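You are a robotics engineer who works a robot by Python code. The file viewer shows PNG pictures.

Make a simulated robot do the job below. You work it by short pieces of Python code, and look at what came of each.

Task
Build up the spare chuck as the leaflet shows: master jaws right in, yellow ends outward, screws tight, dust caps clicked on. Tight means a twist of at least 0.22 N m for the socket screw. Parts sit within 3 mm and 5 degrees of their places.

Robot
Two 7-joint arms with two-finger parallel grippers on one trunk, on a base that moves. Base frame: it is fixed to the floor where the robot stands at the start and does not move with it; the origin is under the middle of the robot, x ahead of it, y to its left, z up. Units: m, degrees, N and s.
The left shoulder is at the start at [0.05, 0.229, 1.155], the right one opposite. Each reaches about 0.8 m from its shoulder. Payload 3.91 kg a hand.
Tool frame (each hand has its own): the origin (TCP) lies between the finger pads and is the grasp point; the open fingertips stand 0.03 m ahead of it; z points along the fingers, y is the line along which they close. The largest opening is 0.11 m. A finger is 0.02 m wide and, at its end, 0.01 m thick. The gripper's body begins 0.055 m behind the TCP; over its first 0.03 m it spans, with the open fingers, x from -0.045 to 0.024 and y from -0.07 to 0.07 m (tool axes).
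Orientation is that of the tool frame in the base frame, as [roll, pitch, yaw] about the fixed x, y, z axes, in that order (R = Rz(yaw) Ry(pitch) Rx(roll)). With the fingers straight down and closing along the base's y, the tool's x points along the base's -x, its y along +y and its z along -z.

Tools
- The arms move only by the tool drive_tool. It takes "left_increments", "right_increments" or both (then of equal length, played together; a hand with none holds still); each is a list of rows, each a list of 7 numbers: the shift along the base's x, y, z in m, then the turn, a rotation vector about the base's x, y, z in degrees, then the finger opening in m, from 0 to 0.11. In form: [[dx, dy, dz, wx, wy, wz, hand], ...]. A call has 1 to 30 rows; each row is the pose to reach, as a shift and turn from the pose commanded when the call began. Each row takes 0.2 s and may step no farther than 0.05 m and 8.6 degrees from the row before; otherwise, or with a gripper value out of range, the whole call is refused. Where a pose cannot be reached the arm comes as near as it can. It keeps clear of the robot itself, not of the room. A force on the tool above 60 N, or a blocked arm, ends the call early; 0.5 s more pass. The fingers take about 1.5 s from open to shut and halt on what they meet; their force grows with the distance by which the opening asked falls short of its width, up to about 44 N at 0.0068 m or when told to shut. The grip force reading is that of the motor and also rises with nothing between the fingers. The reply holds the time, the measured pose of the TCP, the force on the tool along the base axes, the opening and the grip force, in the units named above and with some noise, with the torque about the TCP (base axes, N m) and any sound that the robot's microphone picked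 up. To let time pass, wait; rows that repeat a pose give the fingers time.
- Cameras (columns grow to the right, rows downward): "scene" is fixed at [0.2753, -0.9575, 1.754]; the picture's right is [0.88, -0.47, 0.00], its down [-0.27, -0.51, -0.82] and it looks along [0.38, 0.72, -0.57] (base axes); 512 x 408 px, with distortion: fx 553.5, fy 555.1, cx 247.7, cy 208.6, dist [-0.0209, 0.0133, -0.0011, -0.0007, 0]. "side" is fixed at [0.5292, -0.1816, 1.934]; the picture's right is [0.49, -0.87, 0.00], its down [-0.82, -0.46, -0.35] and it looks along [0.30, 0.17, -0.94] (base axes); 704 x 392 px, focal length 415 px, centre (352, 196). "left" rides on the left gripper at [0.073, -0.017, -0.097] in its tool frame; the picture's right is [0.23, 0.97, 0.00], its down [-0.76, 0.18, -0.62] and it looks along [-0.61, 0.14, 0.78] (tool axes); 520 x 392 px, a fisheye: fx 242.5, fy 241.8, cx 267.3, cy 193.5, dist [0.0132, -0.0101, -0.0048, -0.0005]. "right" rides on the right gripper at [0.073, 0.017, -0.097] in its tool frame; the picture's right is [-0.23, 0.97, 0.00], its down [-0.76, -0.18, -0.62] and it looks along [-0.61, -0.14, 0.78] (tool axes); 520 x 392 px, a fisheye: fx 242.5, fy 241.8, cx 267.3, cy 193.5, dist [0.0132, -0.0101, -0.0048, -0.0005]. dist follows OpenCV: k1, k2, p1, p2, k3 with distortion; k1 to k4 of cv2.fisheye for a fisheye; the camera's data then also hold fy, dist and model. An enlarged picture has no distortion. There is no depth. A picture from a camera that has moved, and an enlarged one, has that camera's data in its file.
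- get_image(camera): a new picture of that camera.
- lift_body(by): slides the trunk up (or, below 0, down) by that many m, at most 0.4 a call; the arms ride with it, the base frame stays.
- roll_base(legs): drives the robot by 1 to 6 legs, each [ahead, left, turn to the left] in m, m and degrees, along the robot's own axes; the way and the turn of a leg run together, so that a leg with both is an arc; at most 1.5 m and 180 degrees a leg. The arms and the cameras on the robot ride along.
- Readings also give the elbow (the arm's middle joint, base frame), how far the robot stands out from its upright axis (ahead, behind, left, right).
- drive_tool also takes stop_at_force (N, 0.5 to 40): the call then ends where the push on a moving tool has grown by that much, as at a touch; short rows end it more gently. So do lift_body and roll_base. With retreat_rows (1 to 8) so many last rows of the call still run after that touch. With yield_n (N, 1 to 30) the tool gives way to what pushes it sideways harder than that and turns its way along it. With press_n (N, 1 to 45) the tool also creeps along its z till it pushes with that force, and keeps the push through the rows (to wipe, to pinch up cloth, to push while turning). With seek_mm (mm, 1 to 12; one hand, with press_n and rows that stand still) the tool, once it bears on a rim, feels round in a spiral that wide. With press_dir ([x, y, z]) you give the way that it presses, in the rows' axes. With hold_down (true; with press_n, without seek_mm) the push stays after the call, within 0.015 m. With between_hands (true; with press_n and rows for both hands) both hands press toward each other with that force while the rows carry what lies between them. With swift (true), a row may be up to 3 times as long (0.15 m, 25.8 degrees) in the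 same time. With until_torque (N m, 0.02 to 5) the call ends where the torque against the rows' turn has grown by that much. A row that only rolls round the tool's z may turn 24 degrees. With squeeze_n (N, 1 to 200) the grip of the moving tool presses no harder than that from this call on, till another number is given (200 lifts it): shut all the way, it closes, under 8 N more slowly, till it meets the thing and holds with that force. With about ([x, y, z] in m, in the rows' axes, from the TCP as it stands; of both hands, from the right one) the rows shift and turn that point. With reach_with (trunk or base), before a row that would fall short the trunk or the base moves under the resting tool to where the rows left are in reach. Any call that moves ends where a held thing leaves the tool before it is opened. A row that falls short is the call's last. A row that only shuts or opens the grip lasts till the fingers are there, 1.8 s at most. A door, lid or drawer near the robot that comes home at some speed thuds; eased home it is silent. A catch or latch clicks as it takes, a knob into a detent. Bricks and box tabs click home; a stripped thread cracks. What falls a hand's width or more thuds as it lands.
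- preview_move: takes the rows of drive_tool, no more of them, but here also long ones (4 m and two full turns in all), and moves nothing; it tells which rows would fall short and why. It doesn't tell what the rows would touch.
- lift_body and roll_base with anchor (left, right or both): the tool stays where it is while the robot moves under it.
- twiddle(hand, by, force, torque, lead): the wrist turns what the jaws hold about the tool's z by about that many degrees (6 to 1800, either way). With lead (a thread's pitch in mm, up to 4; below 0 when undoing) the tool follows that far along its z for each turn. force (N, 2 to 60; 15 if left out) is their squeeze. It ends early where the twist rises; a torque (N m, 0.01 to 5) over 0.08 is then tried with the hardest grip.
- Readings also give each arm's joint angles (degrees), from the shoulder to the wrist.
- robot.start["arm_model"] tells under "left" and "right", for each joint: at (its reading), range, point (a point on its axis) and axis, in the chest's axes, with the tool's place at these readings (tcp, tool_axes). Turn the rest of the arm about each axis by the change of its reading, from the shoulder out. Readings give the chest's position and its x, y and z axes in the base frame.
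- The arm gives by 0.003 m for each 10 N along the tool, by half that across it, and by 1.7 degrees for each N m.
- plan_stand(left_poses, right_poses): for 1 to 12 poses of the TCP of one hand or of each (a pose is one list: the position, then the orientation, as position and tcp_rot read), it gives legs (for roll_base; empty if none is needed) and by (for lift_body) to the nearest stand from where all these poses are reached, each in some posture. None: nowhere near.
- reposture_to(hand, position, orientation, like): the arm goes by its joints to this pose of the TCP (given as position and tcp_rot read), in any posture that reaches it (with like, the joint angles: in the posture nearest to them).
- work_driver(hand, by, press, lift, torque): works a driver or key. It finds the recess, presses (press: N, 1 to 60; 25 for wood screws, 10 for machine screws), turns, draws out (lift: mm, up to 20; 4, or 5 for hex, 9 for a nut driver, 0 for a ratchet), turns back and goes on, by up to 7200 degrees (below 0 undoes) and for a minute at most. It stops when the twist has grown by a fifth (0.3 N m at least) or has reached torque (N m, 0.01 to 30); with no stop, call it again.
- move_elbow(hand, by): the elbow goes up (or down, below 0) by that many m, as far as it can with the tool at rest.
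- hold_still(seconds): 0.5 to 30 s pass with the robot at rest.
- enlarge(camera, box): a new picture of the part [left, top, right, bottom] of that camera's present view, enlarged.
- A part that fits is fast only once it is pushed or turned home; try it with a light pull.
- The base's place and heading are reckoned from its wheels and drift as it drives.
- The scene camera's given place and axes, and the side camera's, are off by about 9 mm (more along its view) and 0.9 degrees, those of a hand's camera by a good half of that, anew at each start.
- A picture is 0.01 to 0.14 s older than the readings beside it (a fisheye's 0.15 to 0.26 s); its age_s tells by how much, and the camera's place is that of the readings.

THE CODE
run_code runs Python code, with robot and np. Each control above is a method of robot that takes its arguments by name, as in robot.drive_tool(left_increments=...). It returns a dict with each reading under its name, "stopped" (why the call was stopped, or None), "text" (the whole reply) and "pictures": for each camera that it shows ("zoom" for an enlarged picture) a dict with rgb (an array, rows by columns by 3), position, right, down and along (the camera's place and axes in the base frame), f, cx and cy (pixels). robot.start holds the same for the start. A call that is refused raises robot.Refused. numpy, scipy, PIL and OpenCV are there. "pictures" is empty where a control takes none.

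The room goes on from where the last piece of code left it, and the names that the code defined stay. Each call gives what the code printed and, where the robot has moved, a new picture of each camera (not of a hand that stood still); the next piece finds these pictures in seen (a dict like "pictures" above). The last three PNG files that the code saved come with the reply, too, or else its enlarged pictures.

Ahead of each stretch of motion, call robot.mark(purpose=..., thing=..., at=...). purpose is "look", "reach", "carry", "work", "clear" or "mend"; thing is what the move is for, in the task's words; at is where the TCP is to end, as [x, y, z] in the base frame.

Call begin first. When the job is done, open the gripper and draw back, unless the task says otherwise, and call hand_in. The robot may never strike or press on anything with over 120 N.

Request:
begin()

```text
The code runs in /workdir/runs/start0.
time: 0.0
left_position: [0.3904, 0.2129, 1.1282]
left_tcp_rot: [-179.9, -0.1, 180.0]
left_wrist_force: [0.2, -0.2, 0.6]
left_wrist_torque: [-0.03, -0.01, 0.04]
left_grip_width: 0.1102
left_gripper_force: 0.0
left_joint angles: [-32.6, 136.5, 49.4, 111.1, -52.5, 82.2, -129.8]
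left_elbow: [0.1883, 0.4298, 1.3462]
right_position: [0.3174, -0.1563, 1.2078]
right_tcp_rot: [-180.0, 0.0, -179.9]
right_wrist_force: [0.0, -1.0, 0.1]
right_wrist_torque: [-0.01, 0.02, -0.01]
right_grip_width: 0.1101
right_gripper_force: 0.1
right_joint angles: [116.8, 42.0, -71.4, 113.6, -54.5, 112.9, -97.7]
right_elbow: [0.2634, -0.4234, 1.2711]
trunk travel left (down, up): [-0.375, 0.128]
robot x, y, heading: [0.004, 0.0043, -0.0]
stands out: [0.439, 0.295, 0.504, 0.489]
chest position: [-0.0007, -0.0003, 1.1547]
chest axes: [[1.0, 0.0, 0.0], [0.0, 1.0, 0.0], [0.0, 0.0, 1.0]]
at 0 s; pictures: scene, right, left, side
```

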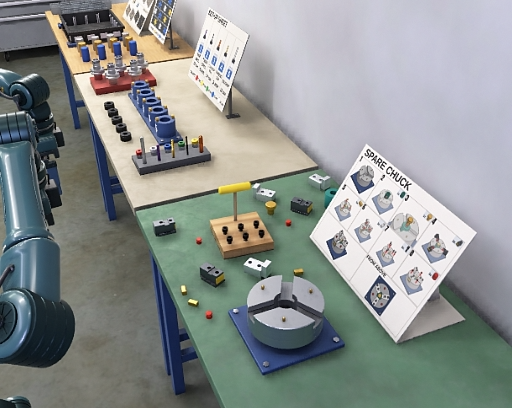

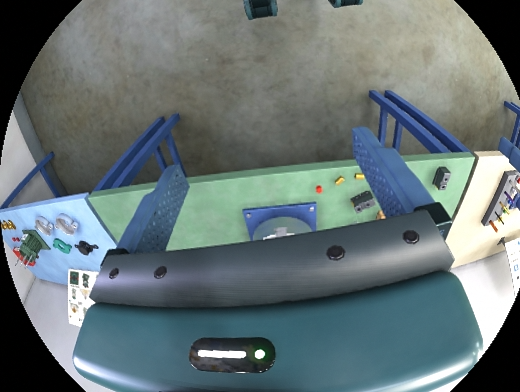

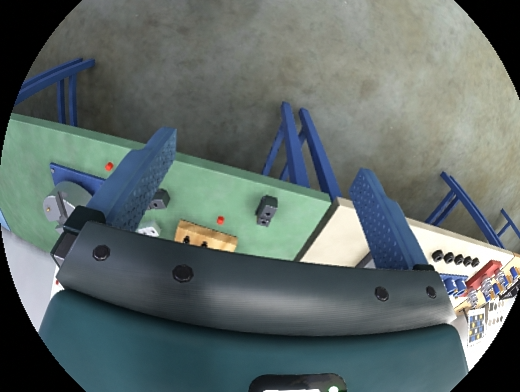

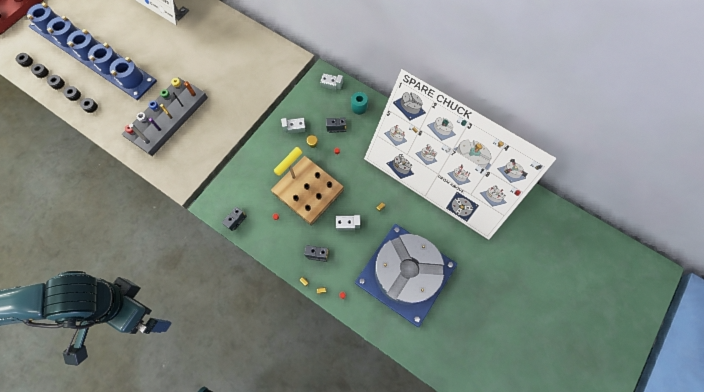

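```python
from PIL import Image
import cv2, json
print(robot.start.keys())
print(robot.start['arm_model'])
def sv(p,name,scale=1):
    im=Image.fromarray(p['rgb'] if isinstance(p,dict) else p)
    if scale!=1: im=im.resize((int(im.width*scale),int(im.height*scale)),Image.LANCZOS)
    im.save(name)
r=robot.enlarge(camera='side',box=[360,60,560,245]); z=r['pictures']['zoom']; print({k:v for k,v in z.items() if k!='rgb'},z['rgb'].shape); sv(z,'a.png')
r=robot.enlarge(camera='scene',box=[305,138,480,345]); z=r['pictures']['zoom']; sv(z,'b.png')
r=robot.enlarge(camera='side',box=[210,60,470,330]); z=r['pictures']['zoom']; sv(z,'c.png')
```

```text
dict_keys(['stopped', 'text', 'time', 'left_position', 'left_tcp_rot', 'left_wrist_force', 'left_wrist_torque', 'left_grip_width', 'left_gripper_force', 'left_joint angles', 'left_elbow', 'right_position', 'right_tcp_rot', 'right_wrist_force', 'right_wrist_torque', 'right_grip_width', 'right_gripper_force', 'right_joint angles', 'right_elbow', 'trunk travel left (down, up)', 'robot x, y, heading', 'stands out', 'chest position', 'chest axes', 'pictures', 'arm_model'])
{'left': {'at': [-32.56, 136.49, 49.37, 111.06, -52.53, 82.2, -129.8], 'range': [[-66.0, 170.0], [-23.0, 147.0], [-147.0, 147.0], [2.0, 144.0], [-164.0, 164.0], [-115.0, 115.0], [-172.0, 172.0]], 'point': [[0.05, 0.1646, 0.0], [0.05, 0.229, 0.0], [0.0863, 0.293, 0.0568], [0.1876, 0.4314, 0.1913], [0.2617, 0.3673, 0.1903], [0.3911, 0.212, 0.1626], [0.3911, 0.212, 0.1076]], 'axis': [[0.0, -1.0, 0.0], [0.8428, 0.0, -0.5382], [-0.3903, -0.6885, -0.6112], [0.3984, 0.4722, -0.7863], [-0.6343, 0.7611, 0.1357], [0.7682, 0.6402, 0.0], [0.0, 0.0, 1.0]], 'slides': [False, False, False, False, False, False, False], 'tcp': [0.3911, 0.212, -0.0274], 'tool_axes': [[-1.0, -0.0002, 0.0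], [-0.0002, 1.0, 0.0], [0.0, 0.0, -1.0]]}, 'right': {'at': [116.78, 42.05, -71.41, 113.55, -54.51, 112.91, -97.67], 'range': [[-66.0, 170.0], [-23.0, 147.0], [-147.0, 147.0], [2.0, 144.0], [-164.0, 164.0], [-115.0, 115.0], [-172.0, 172.0]], 'point': [[0.05, -0.1646, 0.0], [0.05, -0.229, 0.0], [0.1117, -0.2913, 0.0311], [0.264, -0.4226, 0.1151], [0.2913, -0.3416, 0.1632], [0.3164, -0.1554, 0.2426], [0.3164, -0.1553, 0.1876]], 'axis': [[0.0, -1.0, 0.0], [0.4505, 0.0, -0.8928], [0.6629, -0.6698, 0.3345], [-0.6176, -0.2367, 0.75], [0.123, 0.9128, 0.3894], [-0.9911, 0.1335, 0.0001], [-0.0001, 0.0001, -1.0]], 'slides': [False, False, False, False, False, False, False], 'tcp': [0.3164, -0.1553, 0.0526], 'tool_axes': [[-1.0, 0.0001, 0.0001], [0.0001, 1.0, 0.0001], [-0.0001, 0.0001, -1.0]]}}
{'position': array([ 0.5292, -0.1816,  1.934 ]), 'right': array([ 0.4884, -0.8726,  0.    ]), 'down': array([-0.8184, -0.458 , -0.347 ]), 'along': array([ 0.3028,  0.1695, -0.9379]), 'f': 878.5, 'cx': 123.2, 'cy': 288.2, 'age_s': 0.111} (392, 704, 3)
at 0 s; pictures: a.png, b.png, c.png
```

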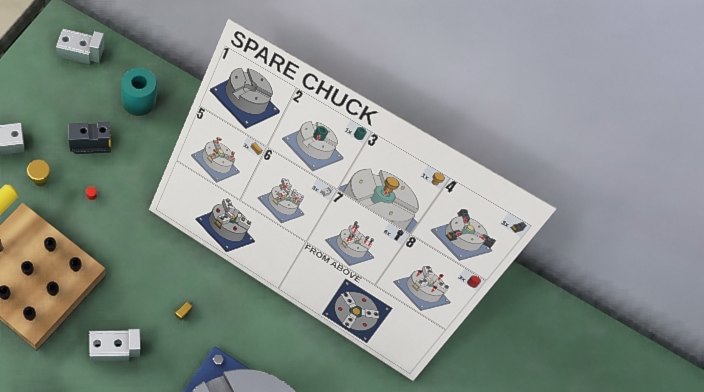

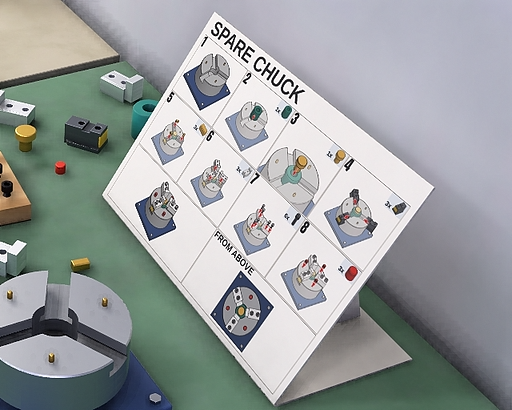

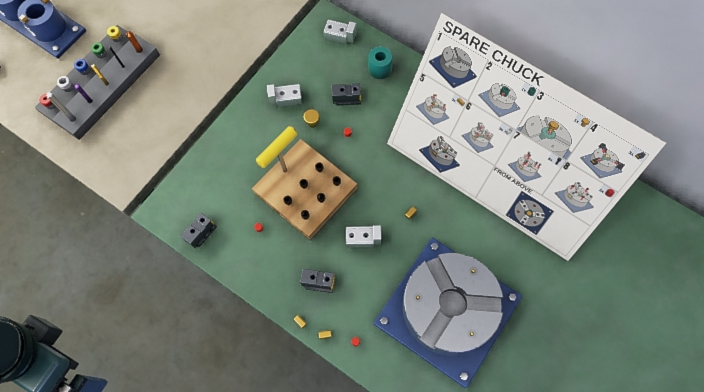

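```python
def zoom(cam,cx,cy,w,name=None,scale=1):
    W,H={'side':(704,392),'scene':(512,408),'left':(520,392),'right':(520,392)}[cam]
    h=w*H/W
    r=robot.enlarge(camera=cam,box=[cx-w/2,cy-h/2,cx+w/2,cy+h/2]); z=r['pictures']['zoom']
    if name: sv(z,name,scale)
    return z
zoom('side',430,115,110,'a.png',1.5)
zoom('side',490,160,110,'b.png',1.5)
zoom('side',420,150,110,'c.png',1.5)
```

```text
at 0 s; pictures: a.png, b.png, c.png
```

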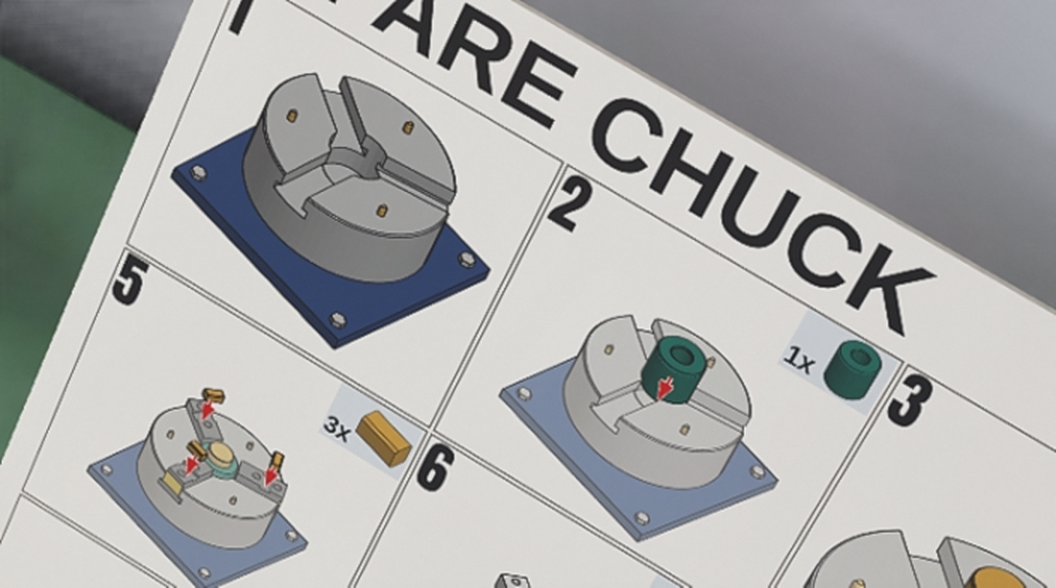

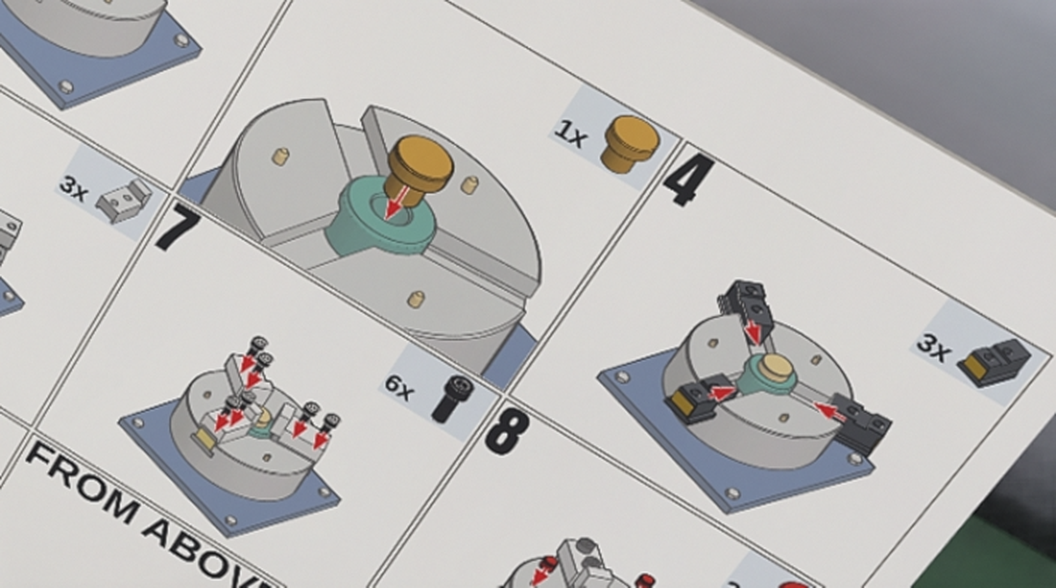

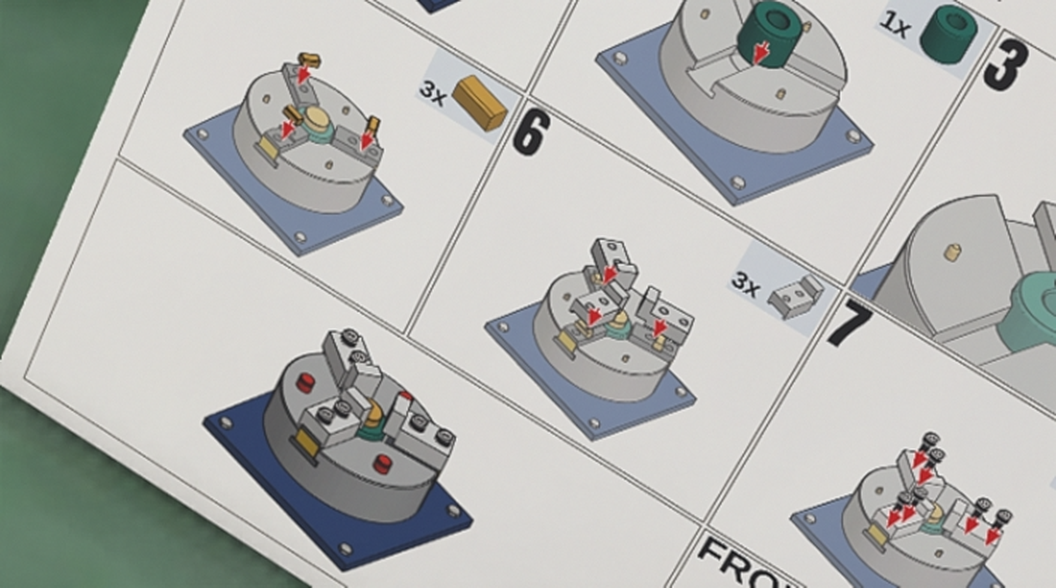

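```python
zoom('side',478,200,100,'a.png',1.5)
zoom('side',400,150,90,'b.png',1.5)
zoom('scene',385,270,90,'c.png',2)
```

```text
at 0 s; pictures: a.png, b.png, c.png
```

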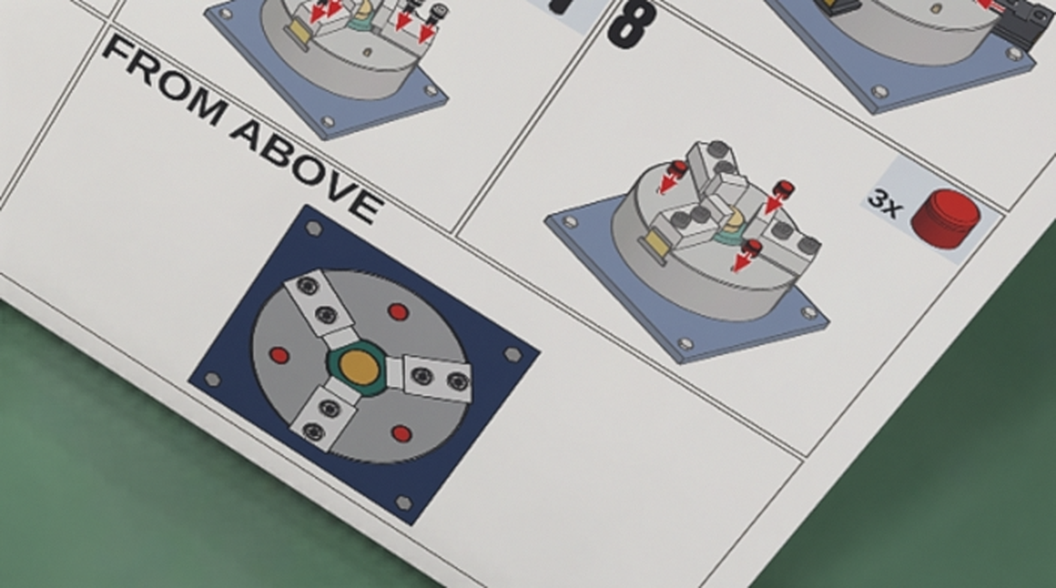

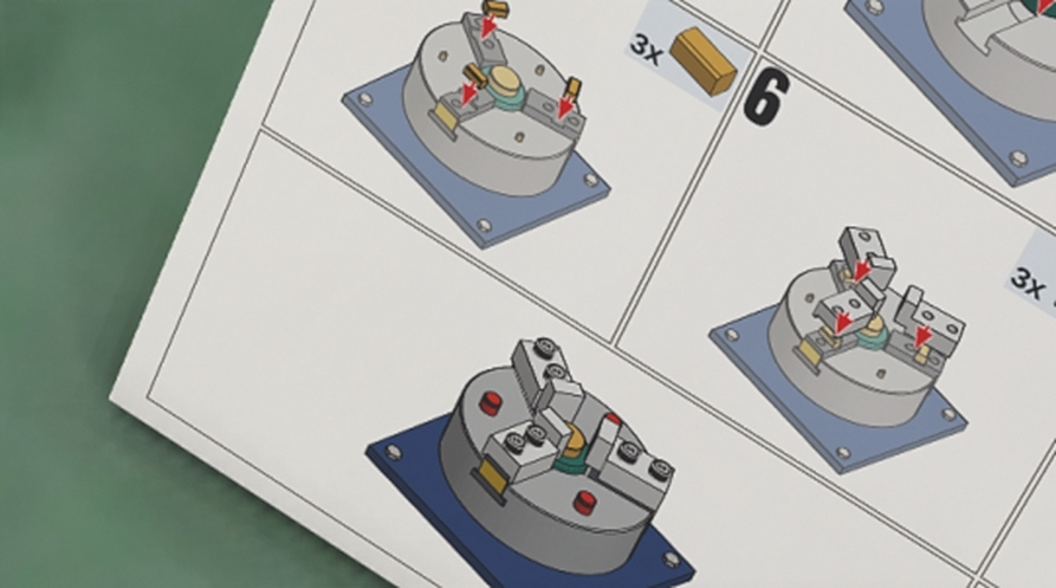

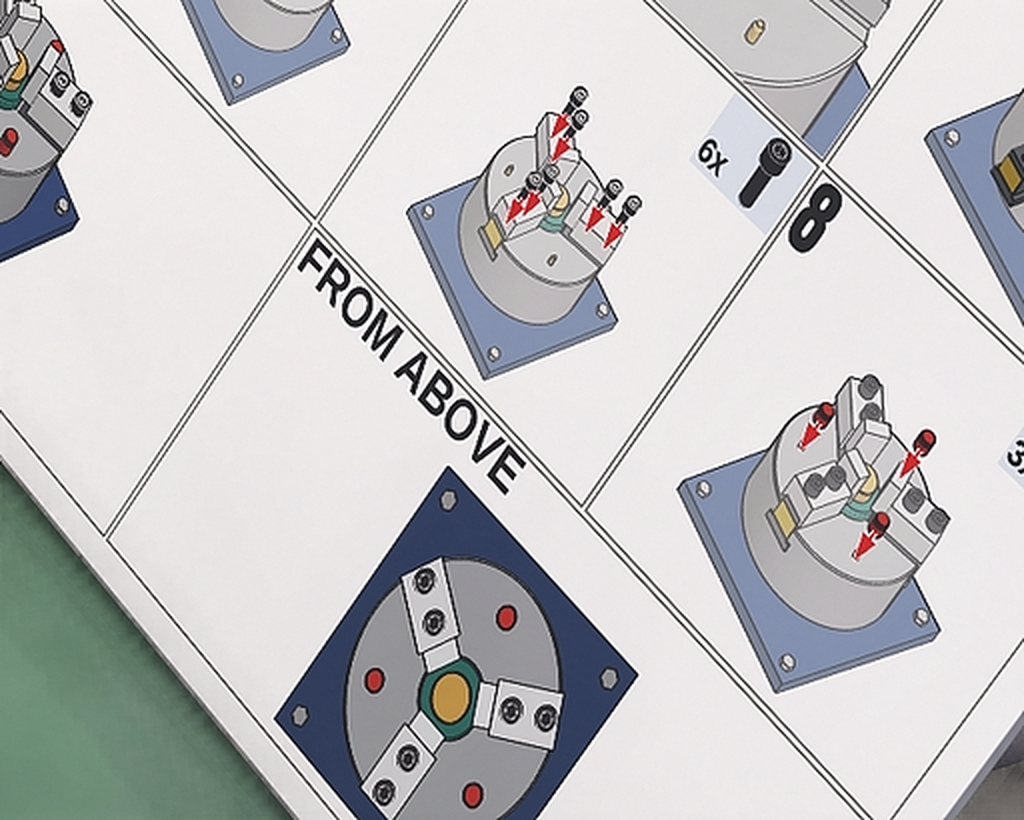

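```python
zoom('side',408,272,190,'a.png',1.5)
zoom('side',325,112,170,'b.png',1.5)
zoom('side',305,200,190,'c.png',1.5)
```

```text
at 0 s; pictures: a.png, b.png, c.png
```

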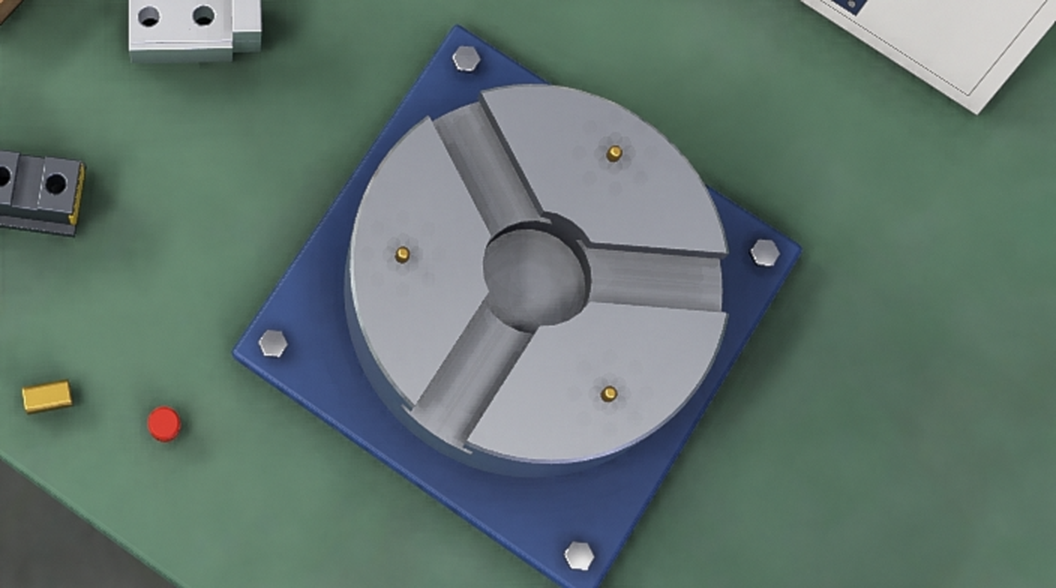

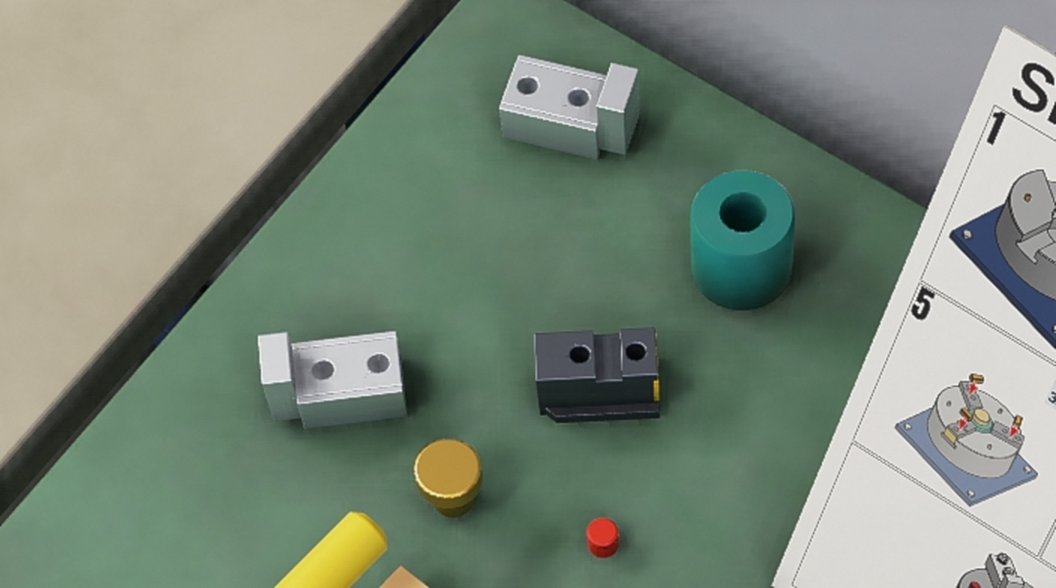

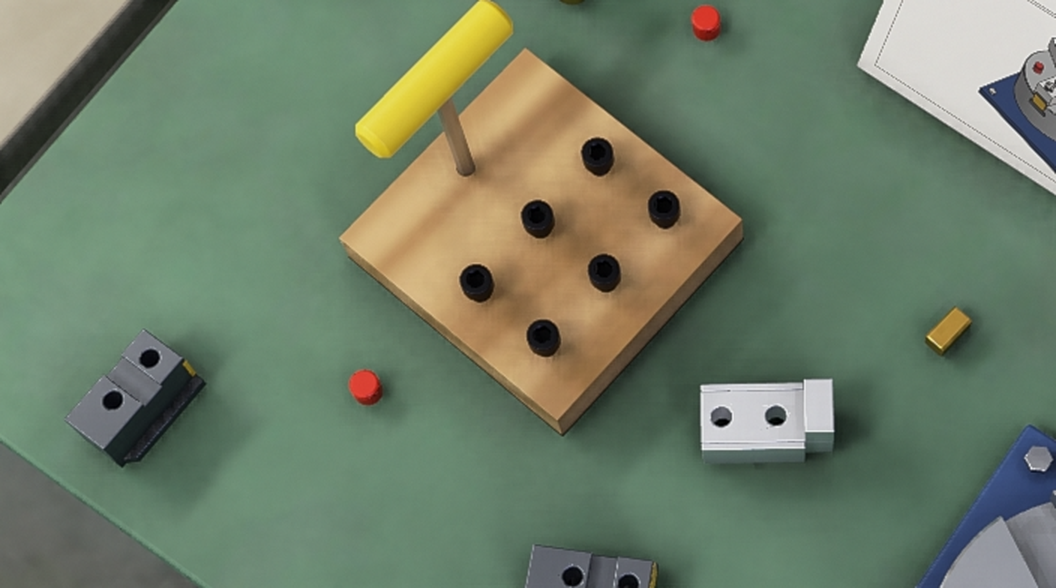

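```python
zoom('scene',287,320,130,'a.png',2)
zoom('scene',285,205,110,'b.png',2)
zoom('scene',225,275,110,'c.png',2)
```

```text
at 0 s; pictures: a.png, b.png, c.png
```

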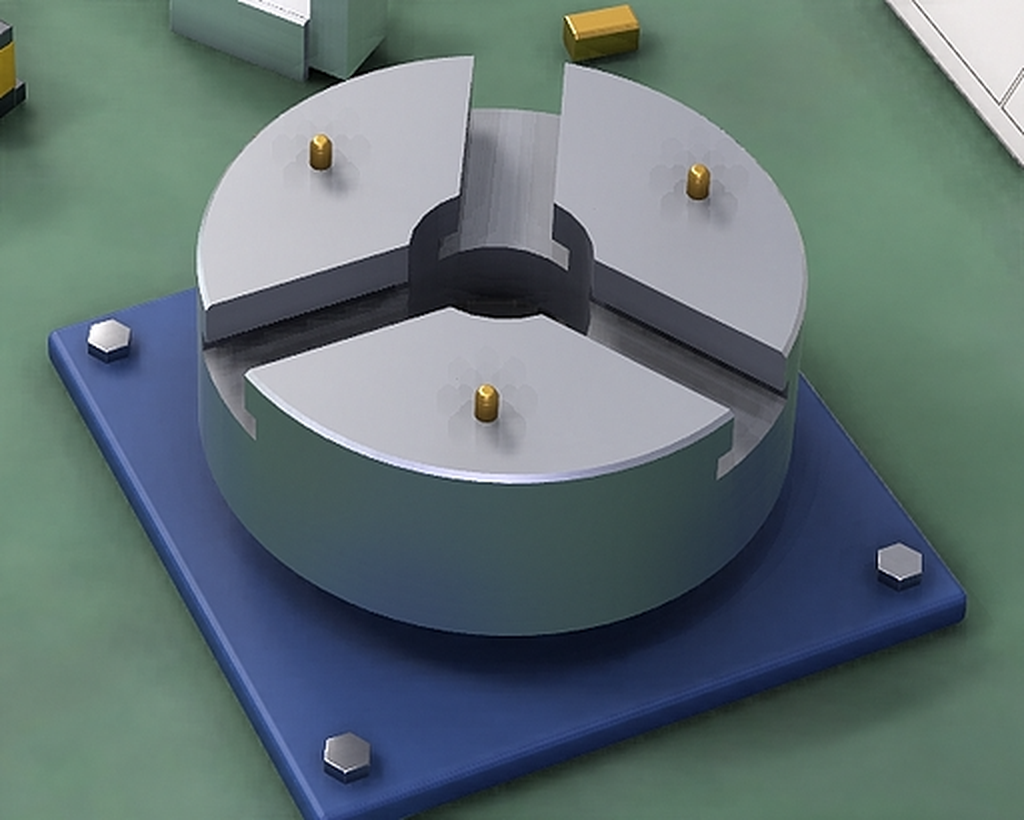

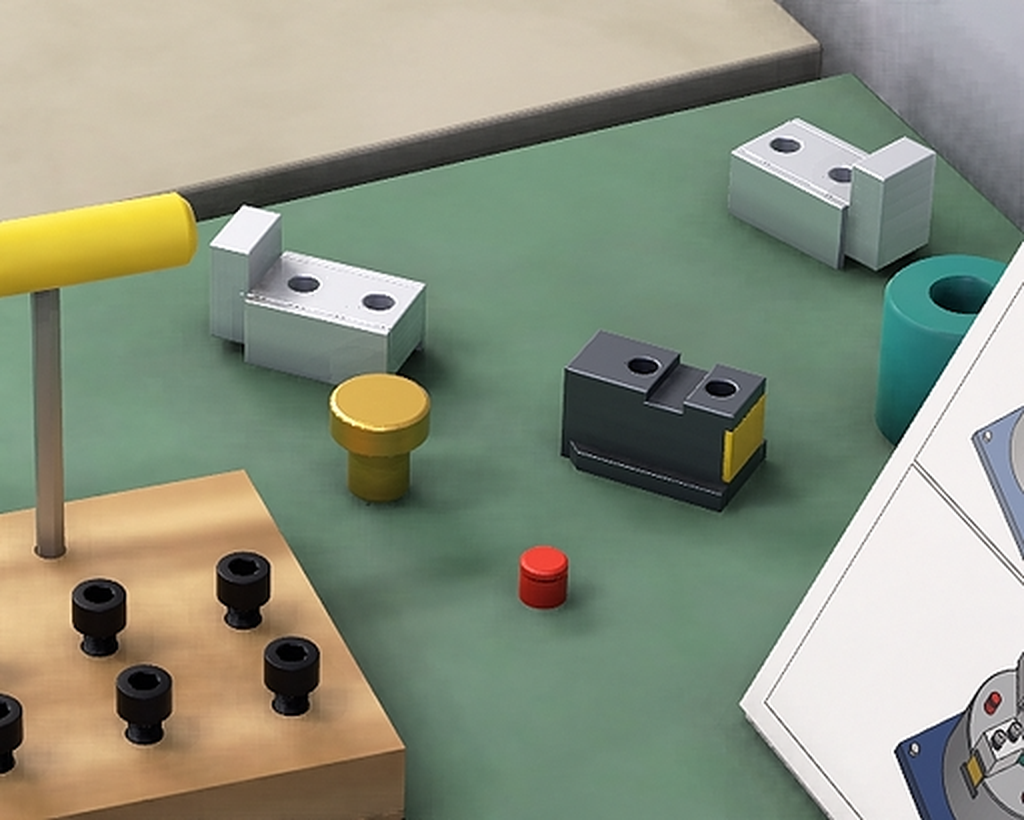

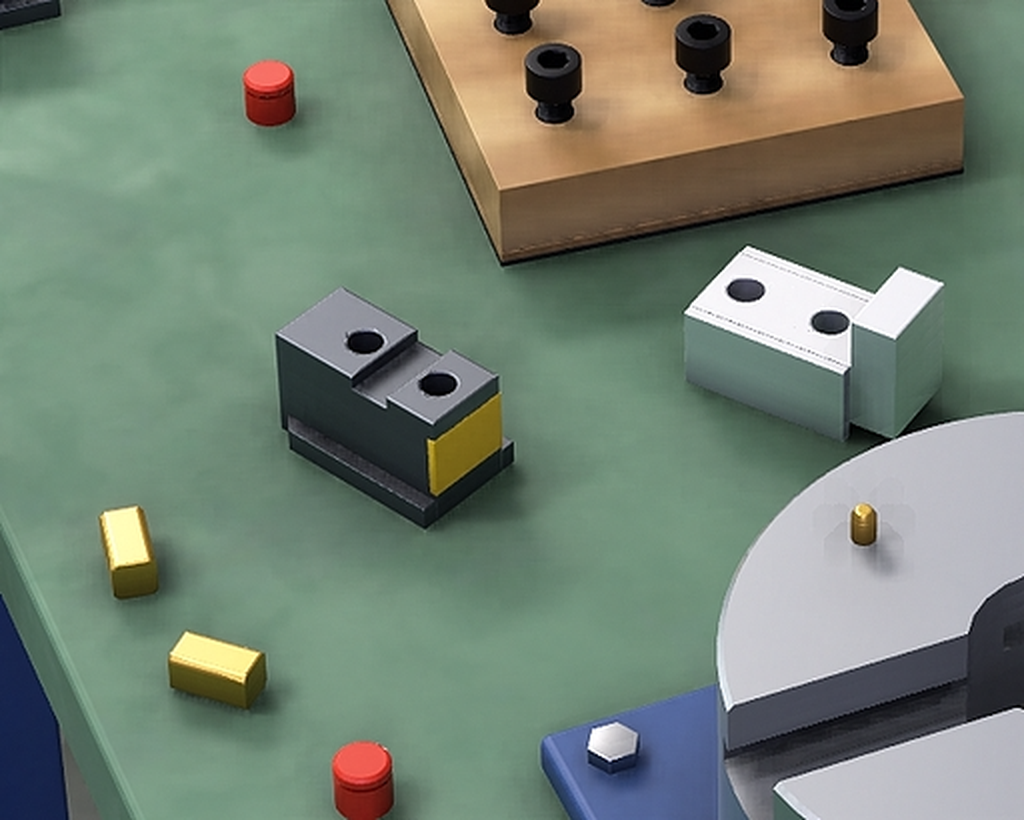

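```python
from scipy.spatial.transform import Rotation as Rot
from scipy.optimize import least_squares
np.set_printoptions(precision=4,suppress=True,linewidth=170)
S0=robot.start['pictures']
for k in S0: print(k,{a:b for a,b in S0[k].items() if a!='rgb'})
def camR(p): return np.array([p['right'],p['down'],p['along']],float).T
def pix2dir(p,u,v):
    fy=p.get('fy',p['f'])
    if 'dist' in p and p['dist'] is not None:
        K=np.array([[p['f'],0,p['cx']],[0,fy,p['cy']],[0,0,1]],float); pt=np.array([[[u,v]]],float)
        if len(p['dist'])==4: x=cv2.fisheye.undistortPoints(pt,K,np.array(p['dist'],float))[0,0]
        else: x=cv2.undistortPoints(pt,K,np.array(p['dist'],float))[0,0]
    else: x=np.array([(u-p['cx'])/p['f'],(v-p['cy'])/fy])
    d=np.array([x[0],x[1],1.]); return d/np.linalg.norm(d)
def ray0(p,u,v):
    d=camR(p)@pix2dir(p,u,v); return np.array(p['position'],float),d/np.linalg.norm(d)
def tri(rays):
    A=np.zeros((3,3));b=np.zeros(3)
    for o,d in rays:
        M=np.eye(3)-np.outer(d,d);A+=M;b+=M@o
    X=np.linalg.solve(A,b)
    return X,[float(np.linalg.norm((np.eye(3)-np.outer(d,d))@(X-o))) for o,d in rays]
pts={'bush':((359,97),(331,190)),'plug':((312,139),(271,204)),'cap1':((337,150),(288,221)),'cap2':((276,216),(199,239)),'cap3':((343,295),(209,313)),
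'boltA':((397,229),(236,311)),'boltB':((450,264),(336,339)),'boltC':((417,319),(266,364)),'nip1':((385,265),(263,287)),'nip2':((423,247),(311,291)),'nip3':((422,290),(284,319)),
'T':((288,160),(234,187)),'leafTL':((402,70),(365,143)),'leafTR':((556,158),(477,232)),'leafBR':((489,238),(397,343)),'leafBL':((364,160),(310,237)),'tabcorner':((190,208),(137,211))}
for k,(a,b) in pts.items():
    X,e=tri([ray0(S0['side'],*a),ray0(S0['scene'],*b)]);print(k,X,np.round(e,4))
```

```text
scene {'position': array([ 0.2753, -0.9575,  1.754 ]), 'right': array([ 0.8843, -0.4669,  0.    ]), 'down': array([-0.2674, -0.5065, -0.8197]), 'along': array([ 0.3827,  0.7249, -0.5728]), 'f': 553.5, 'cx': 247.7, 'cy': 208.6, 'fy': 555.1, 'dist': array([-0.0209,  0.0133, -0.0011, -0.0007,  0.    ]), 'model': 'radial', 'age_s': 0.11}
right {'position': array([ 0.2437, -0.1388,  1.305 ]), 'right': array([0.2267, 0.9739, 0.001 ]), 'down': array([ 0.7621, -0.178 ,  0.6224]), 'along': array([ 0.6063, -0.1403, -0.7827]), 'f': 242.5, 'cx': 267.3, 'cy': 193.5, 'fy': 241.8, 'dist': array([ 0.0132, -0.0101, -0.0048, -0.0005]), 'model': 'fisheye', 'age_s': 0.24}
left {'position': array([0.3186, 0.1956, 1.2258]), 'right': array([-0.226 ,  0.9741, -0.0001]), 'down': array([0.7616, 0.1768, 0.6235]), 'along': array([ 0.6074,  0.1408, -0.7819]), 'f': 242.5, 'cx': 267.3, 'cy': 193.5, 'fy': 241.8, 'dist': array([ 0.0132, -0.0101, -0.0048, -0.0005]), 'model': 'fisheye', 'age_s': 0.185}
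side {'position': array([ 0.5292, -0.1816,  1.934 ]), 'right': array([ 0.4884, -0.8726,  0.    ]), 'down': array([-0.8184, -0.458 , -0.347 ]), 'along': array([ 0.3028,  0.1695, -0.9379]), 'f': 414.6, 'cx': 352.0, 'cy': 196.0, 'age_s': 0.111}
bush [1.1577 0.1552 0.8518] [0.0115 0.0115]
plug [0.9836 0.218  0.8161] [0.0079 0.0079]
cap1 [0.9948 0.1376 0.8013] [0.0077 0.0077]
cap2 [0.7311 0.1865 0.7957] [0.0056 0.0056]
cap3 [ 0.6327 -0.0928  0.8033] [0.0039 0.0039]
boltA [ 0.773  -0.1254  0.8239] [0.0875 0.0875]
boltB [ 0.8455 -0.3062  0.8136] [0.0037 0.0037]
boltC [ 0.6739 -0.2919  0.8111] [0.0028 0.0028]
nip1 [ 0.7414 -0.1556  0.891 ] [0.0032 0.0032]
nip2 [ 0.8294 -0.2189  0.8929] [0.0033 0.0033]
nip3 [ 0.7311 -0.2643  0.8934] [0.0026 0.0026]
T [0.8538 0.2035 0.9231] [0.0079 0.0079]
leafTL [1.1531 0.0316 1.0697] [0.0085 0.0085]
leafTR [ 1.1111 -0.3862  1.0729] [0.005 0.005]
leafBR [ 0.968  -0.3718  0.8018] [0.0049 0.0049]
leafBL [1.0113 0.0506 0.7951] [0.0046 0.0046]
tabcorner [0.6305 0.43   0.7722] [0.0072 0.0072]
at 0 s; pictures: none, as the robot has not moved
```

```python
import time, os
print(os.cpu_count())
def mosaic(cam,box):
    W,H={'side':(704,392),'scene':(512,408)}[cam]
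    w=W/6;h=H/6
    xs=np.linspace(box[0]+w/2,box[2]-w/2,int(np.ceil((box[2]-box[0]-w)/(w*0.85)))+1)
    ys=np.linspace(box[1]+h/2,box[3]-h/2,int(np.ceil((box[3]-box[1]-h)/(h*0.85)))+1)
    zs=[zoom(cam,x,y,w) for y in ys for x in xs]
    p=S0[cam];F=p['f']*6
    cx=(p['cx']-box[0])*6;cy=(p['cy']-box[1])*6
    OW=int((box[2]-box[0])*6);OH=int((box[3]-box[1])*6)
    acc=np.zeros((OH,OW,3));ws=np.zeros((OH,OW))
    K=np.array([[F,0,cx],[0,F,cy],[0,0,1]])
    for z in zs:
        Kz=np.array([[z['f'],0,z['cx']],[0,z['f'],z['cy']],[0,0,1]])
        Hm=K@camR(p).T@np.linalg.inv(camR(z)).T@np.linalg.inv(Kz) if np.abs(camR(p)-camR(z)).max()>1e-3 else K@np.linalg.inv(Kz)
        wy=np.minimum(np.arange(H)+1,H-np.arange(H))[:,None];wx=np.minimum(np.arange(W)+1,W-np.arange(W))[None]
        wt=np.minimum(np.minimum(wx,wy),30).astype(np.float32)**2
        im=cv2.warpPerspective(z['rgb'].astype(np.float32),Hm,(OW,OH),flags=cv2.INTER_CUBIC,borderMode=cv2.BORDER_REPLICATE)
        w_=cv2.warpPerspective(wt,Hm,(OW,OH))
        acc+=im*w_[...,None];ws+=w_
    out=dict(rgb=np.clip(acc/np.maximum(ws,1e-6)[...,None],0,255).astype(np.uint8),position=p['position'],right=p['right'],down=p['down'],along=p['along'],f=F,cx=cx,cy=cy,cam=cam)
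    return out,zs
t=time.time()
MS,zs1=mosaic('side',[200,60,480,335])
MC,zs2=mosaic('scene',[140,165,355,385])
print(time.time()-t,len(zs1),len(zs2))
for z in (zs1[0],zs2[0],zs2[-1]): print({a:b for a,b in z.items() if a!='rgb'})
sv(MS,'ms.png');sv(MC,'mc.png');print(MS['rgb'].shape,MC['rgb'].shape)
```

```text
2
25.368929147720337 15 12
{'position': array([ 0.5292, -0.1816,  1.934 ]), 'right': array([ 0.4884, -0.8726,  0.    ]), 'down': array([-0.8184, -0.458 , -0.347 ]), 'along': array([ 0.3028,  0.1695, -0.9379]), 'f': 2488.3, 'cx': 912.3, 'cy': 816.3, 'age_s': 0.111}
{'position': array([ 0.2753, -0.9575,  1.754 ]), 'right': array([ 0.8843, -0.4669,  0.    ]), 'down': array([-0.2674, -0.5065, -0.8197]), 'along': array([ 0.3827,  0.7249, -0.5728]), 'f': 3319.1, 'cx': 646.2, 'cy': 262.0, 'age_s': 0.11}
{'position': array([ 0.2753, -0.9575,  1.754 ]), 'right': array([ 0.8843, -0.4669,  0.    ]), 'down': array([-0.2674, -0.5065, -0.8197]), 'along': array([ 0.3827,  0.7249, -0.5728]), 'f': 3306.1, 'cx': -131.9, 'cy': -646.0, 'age_s': 0.11}
(1650, 1680, 3) (1320, 1290, 3)
at 0 s; pictures: ms.png, mc.png
```

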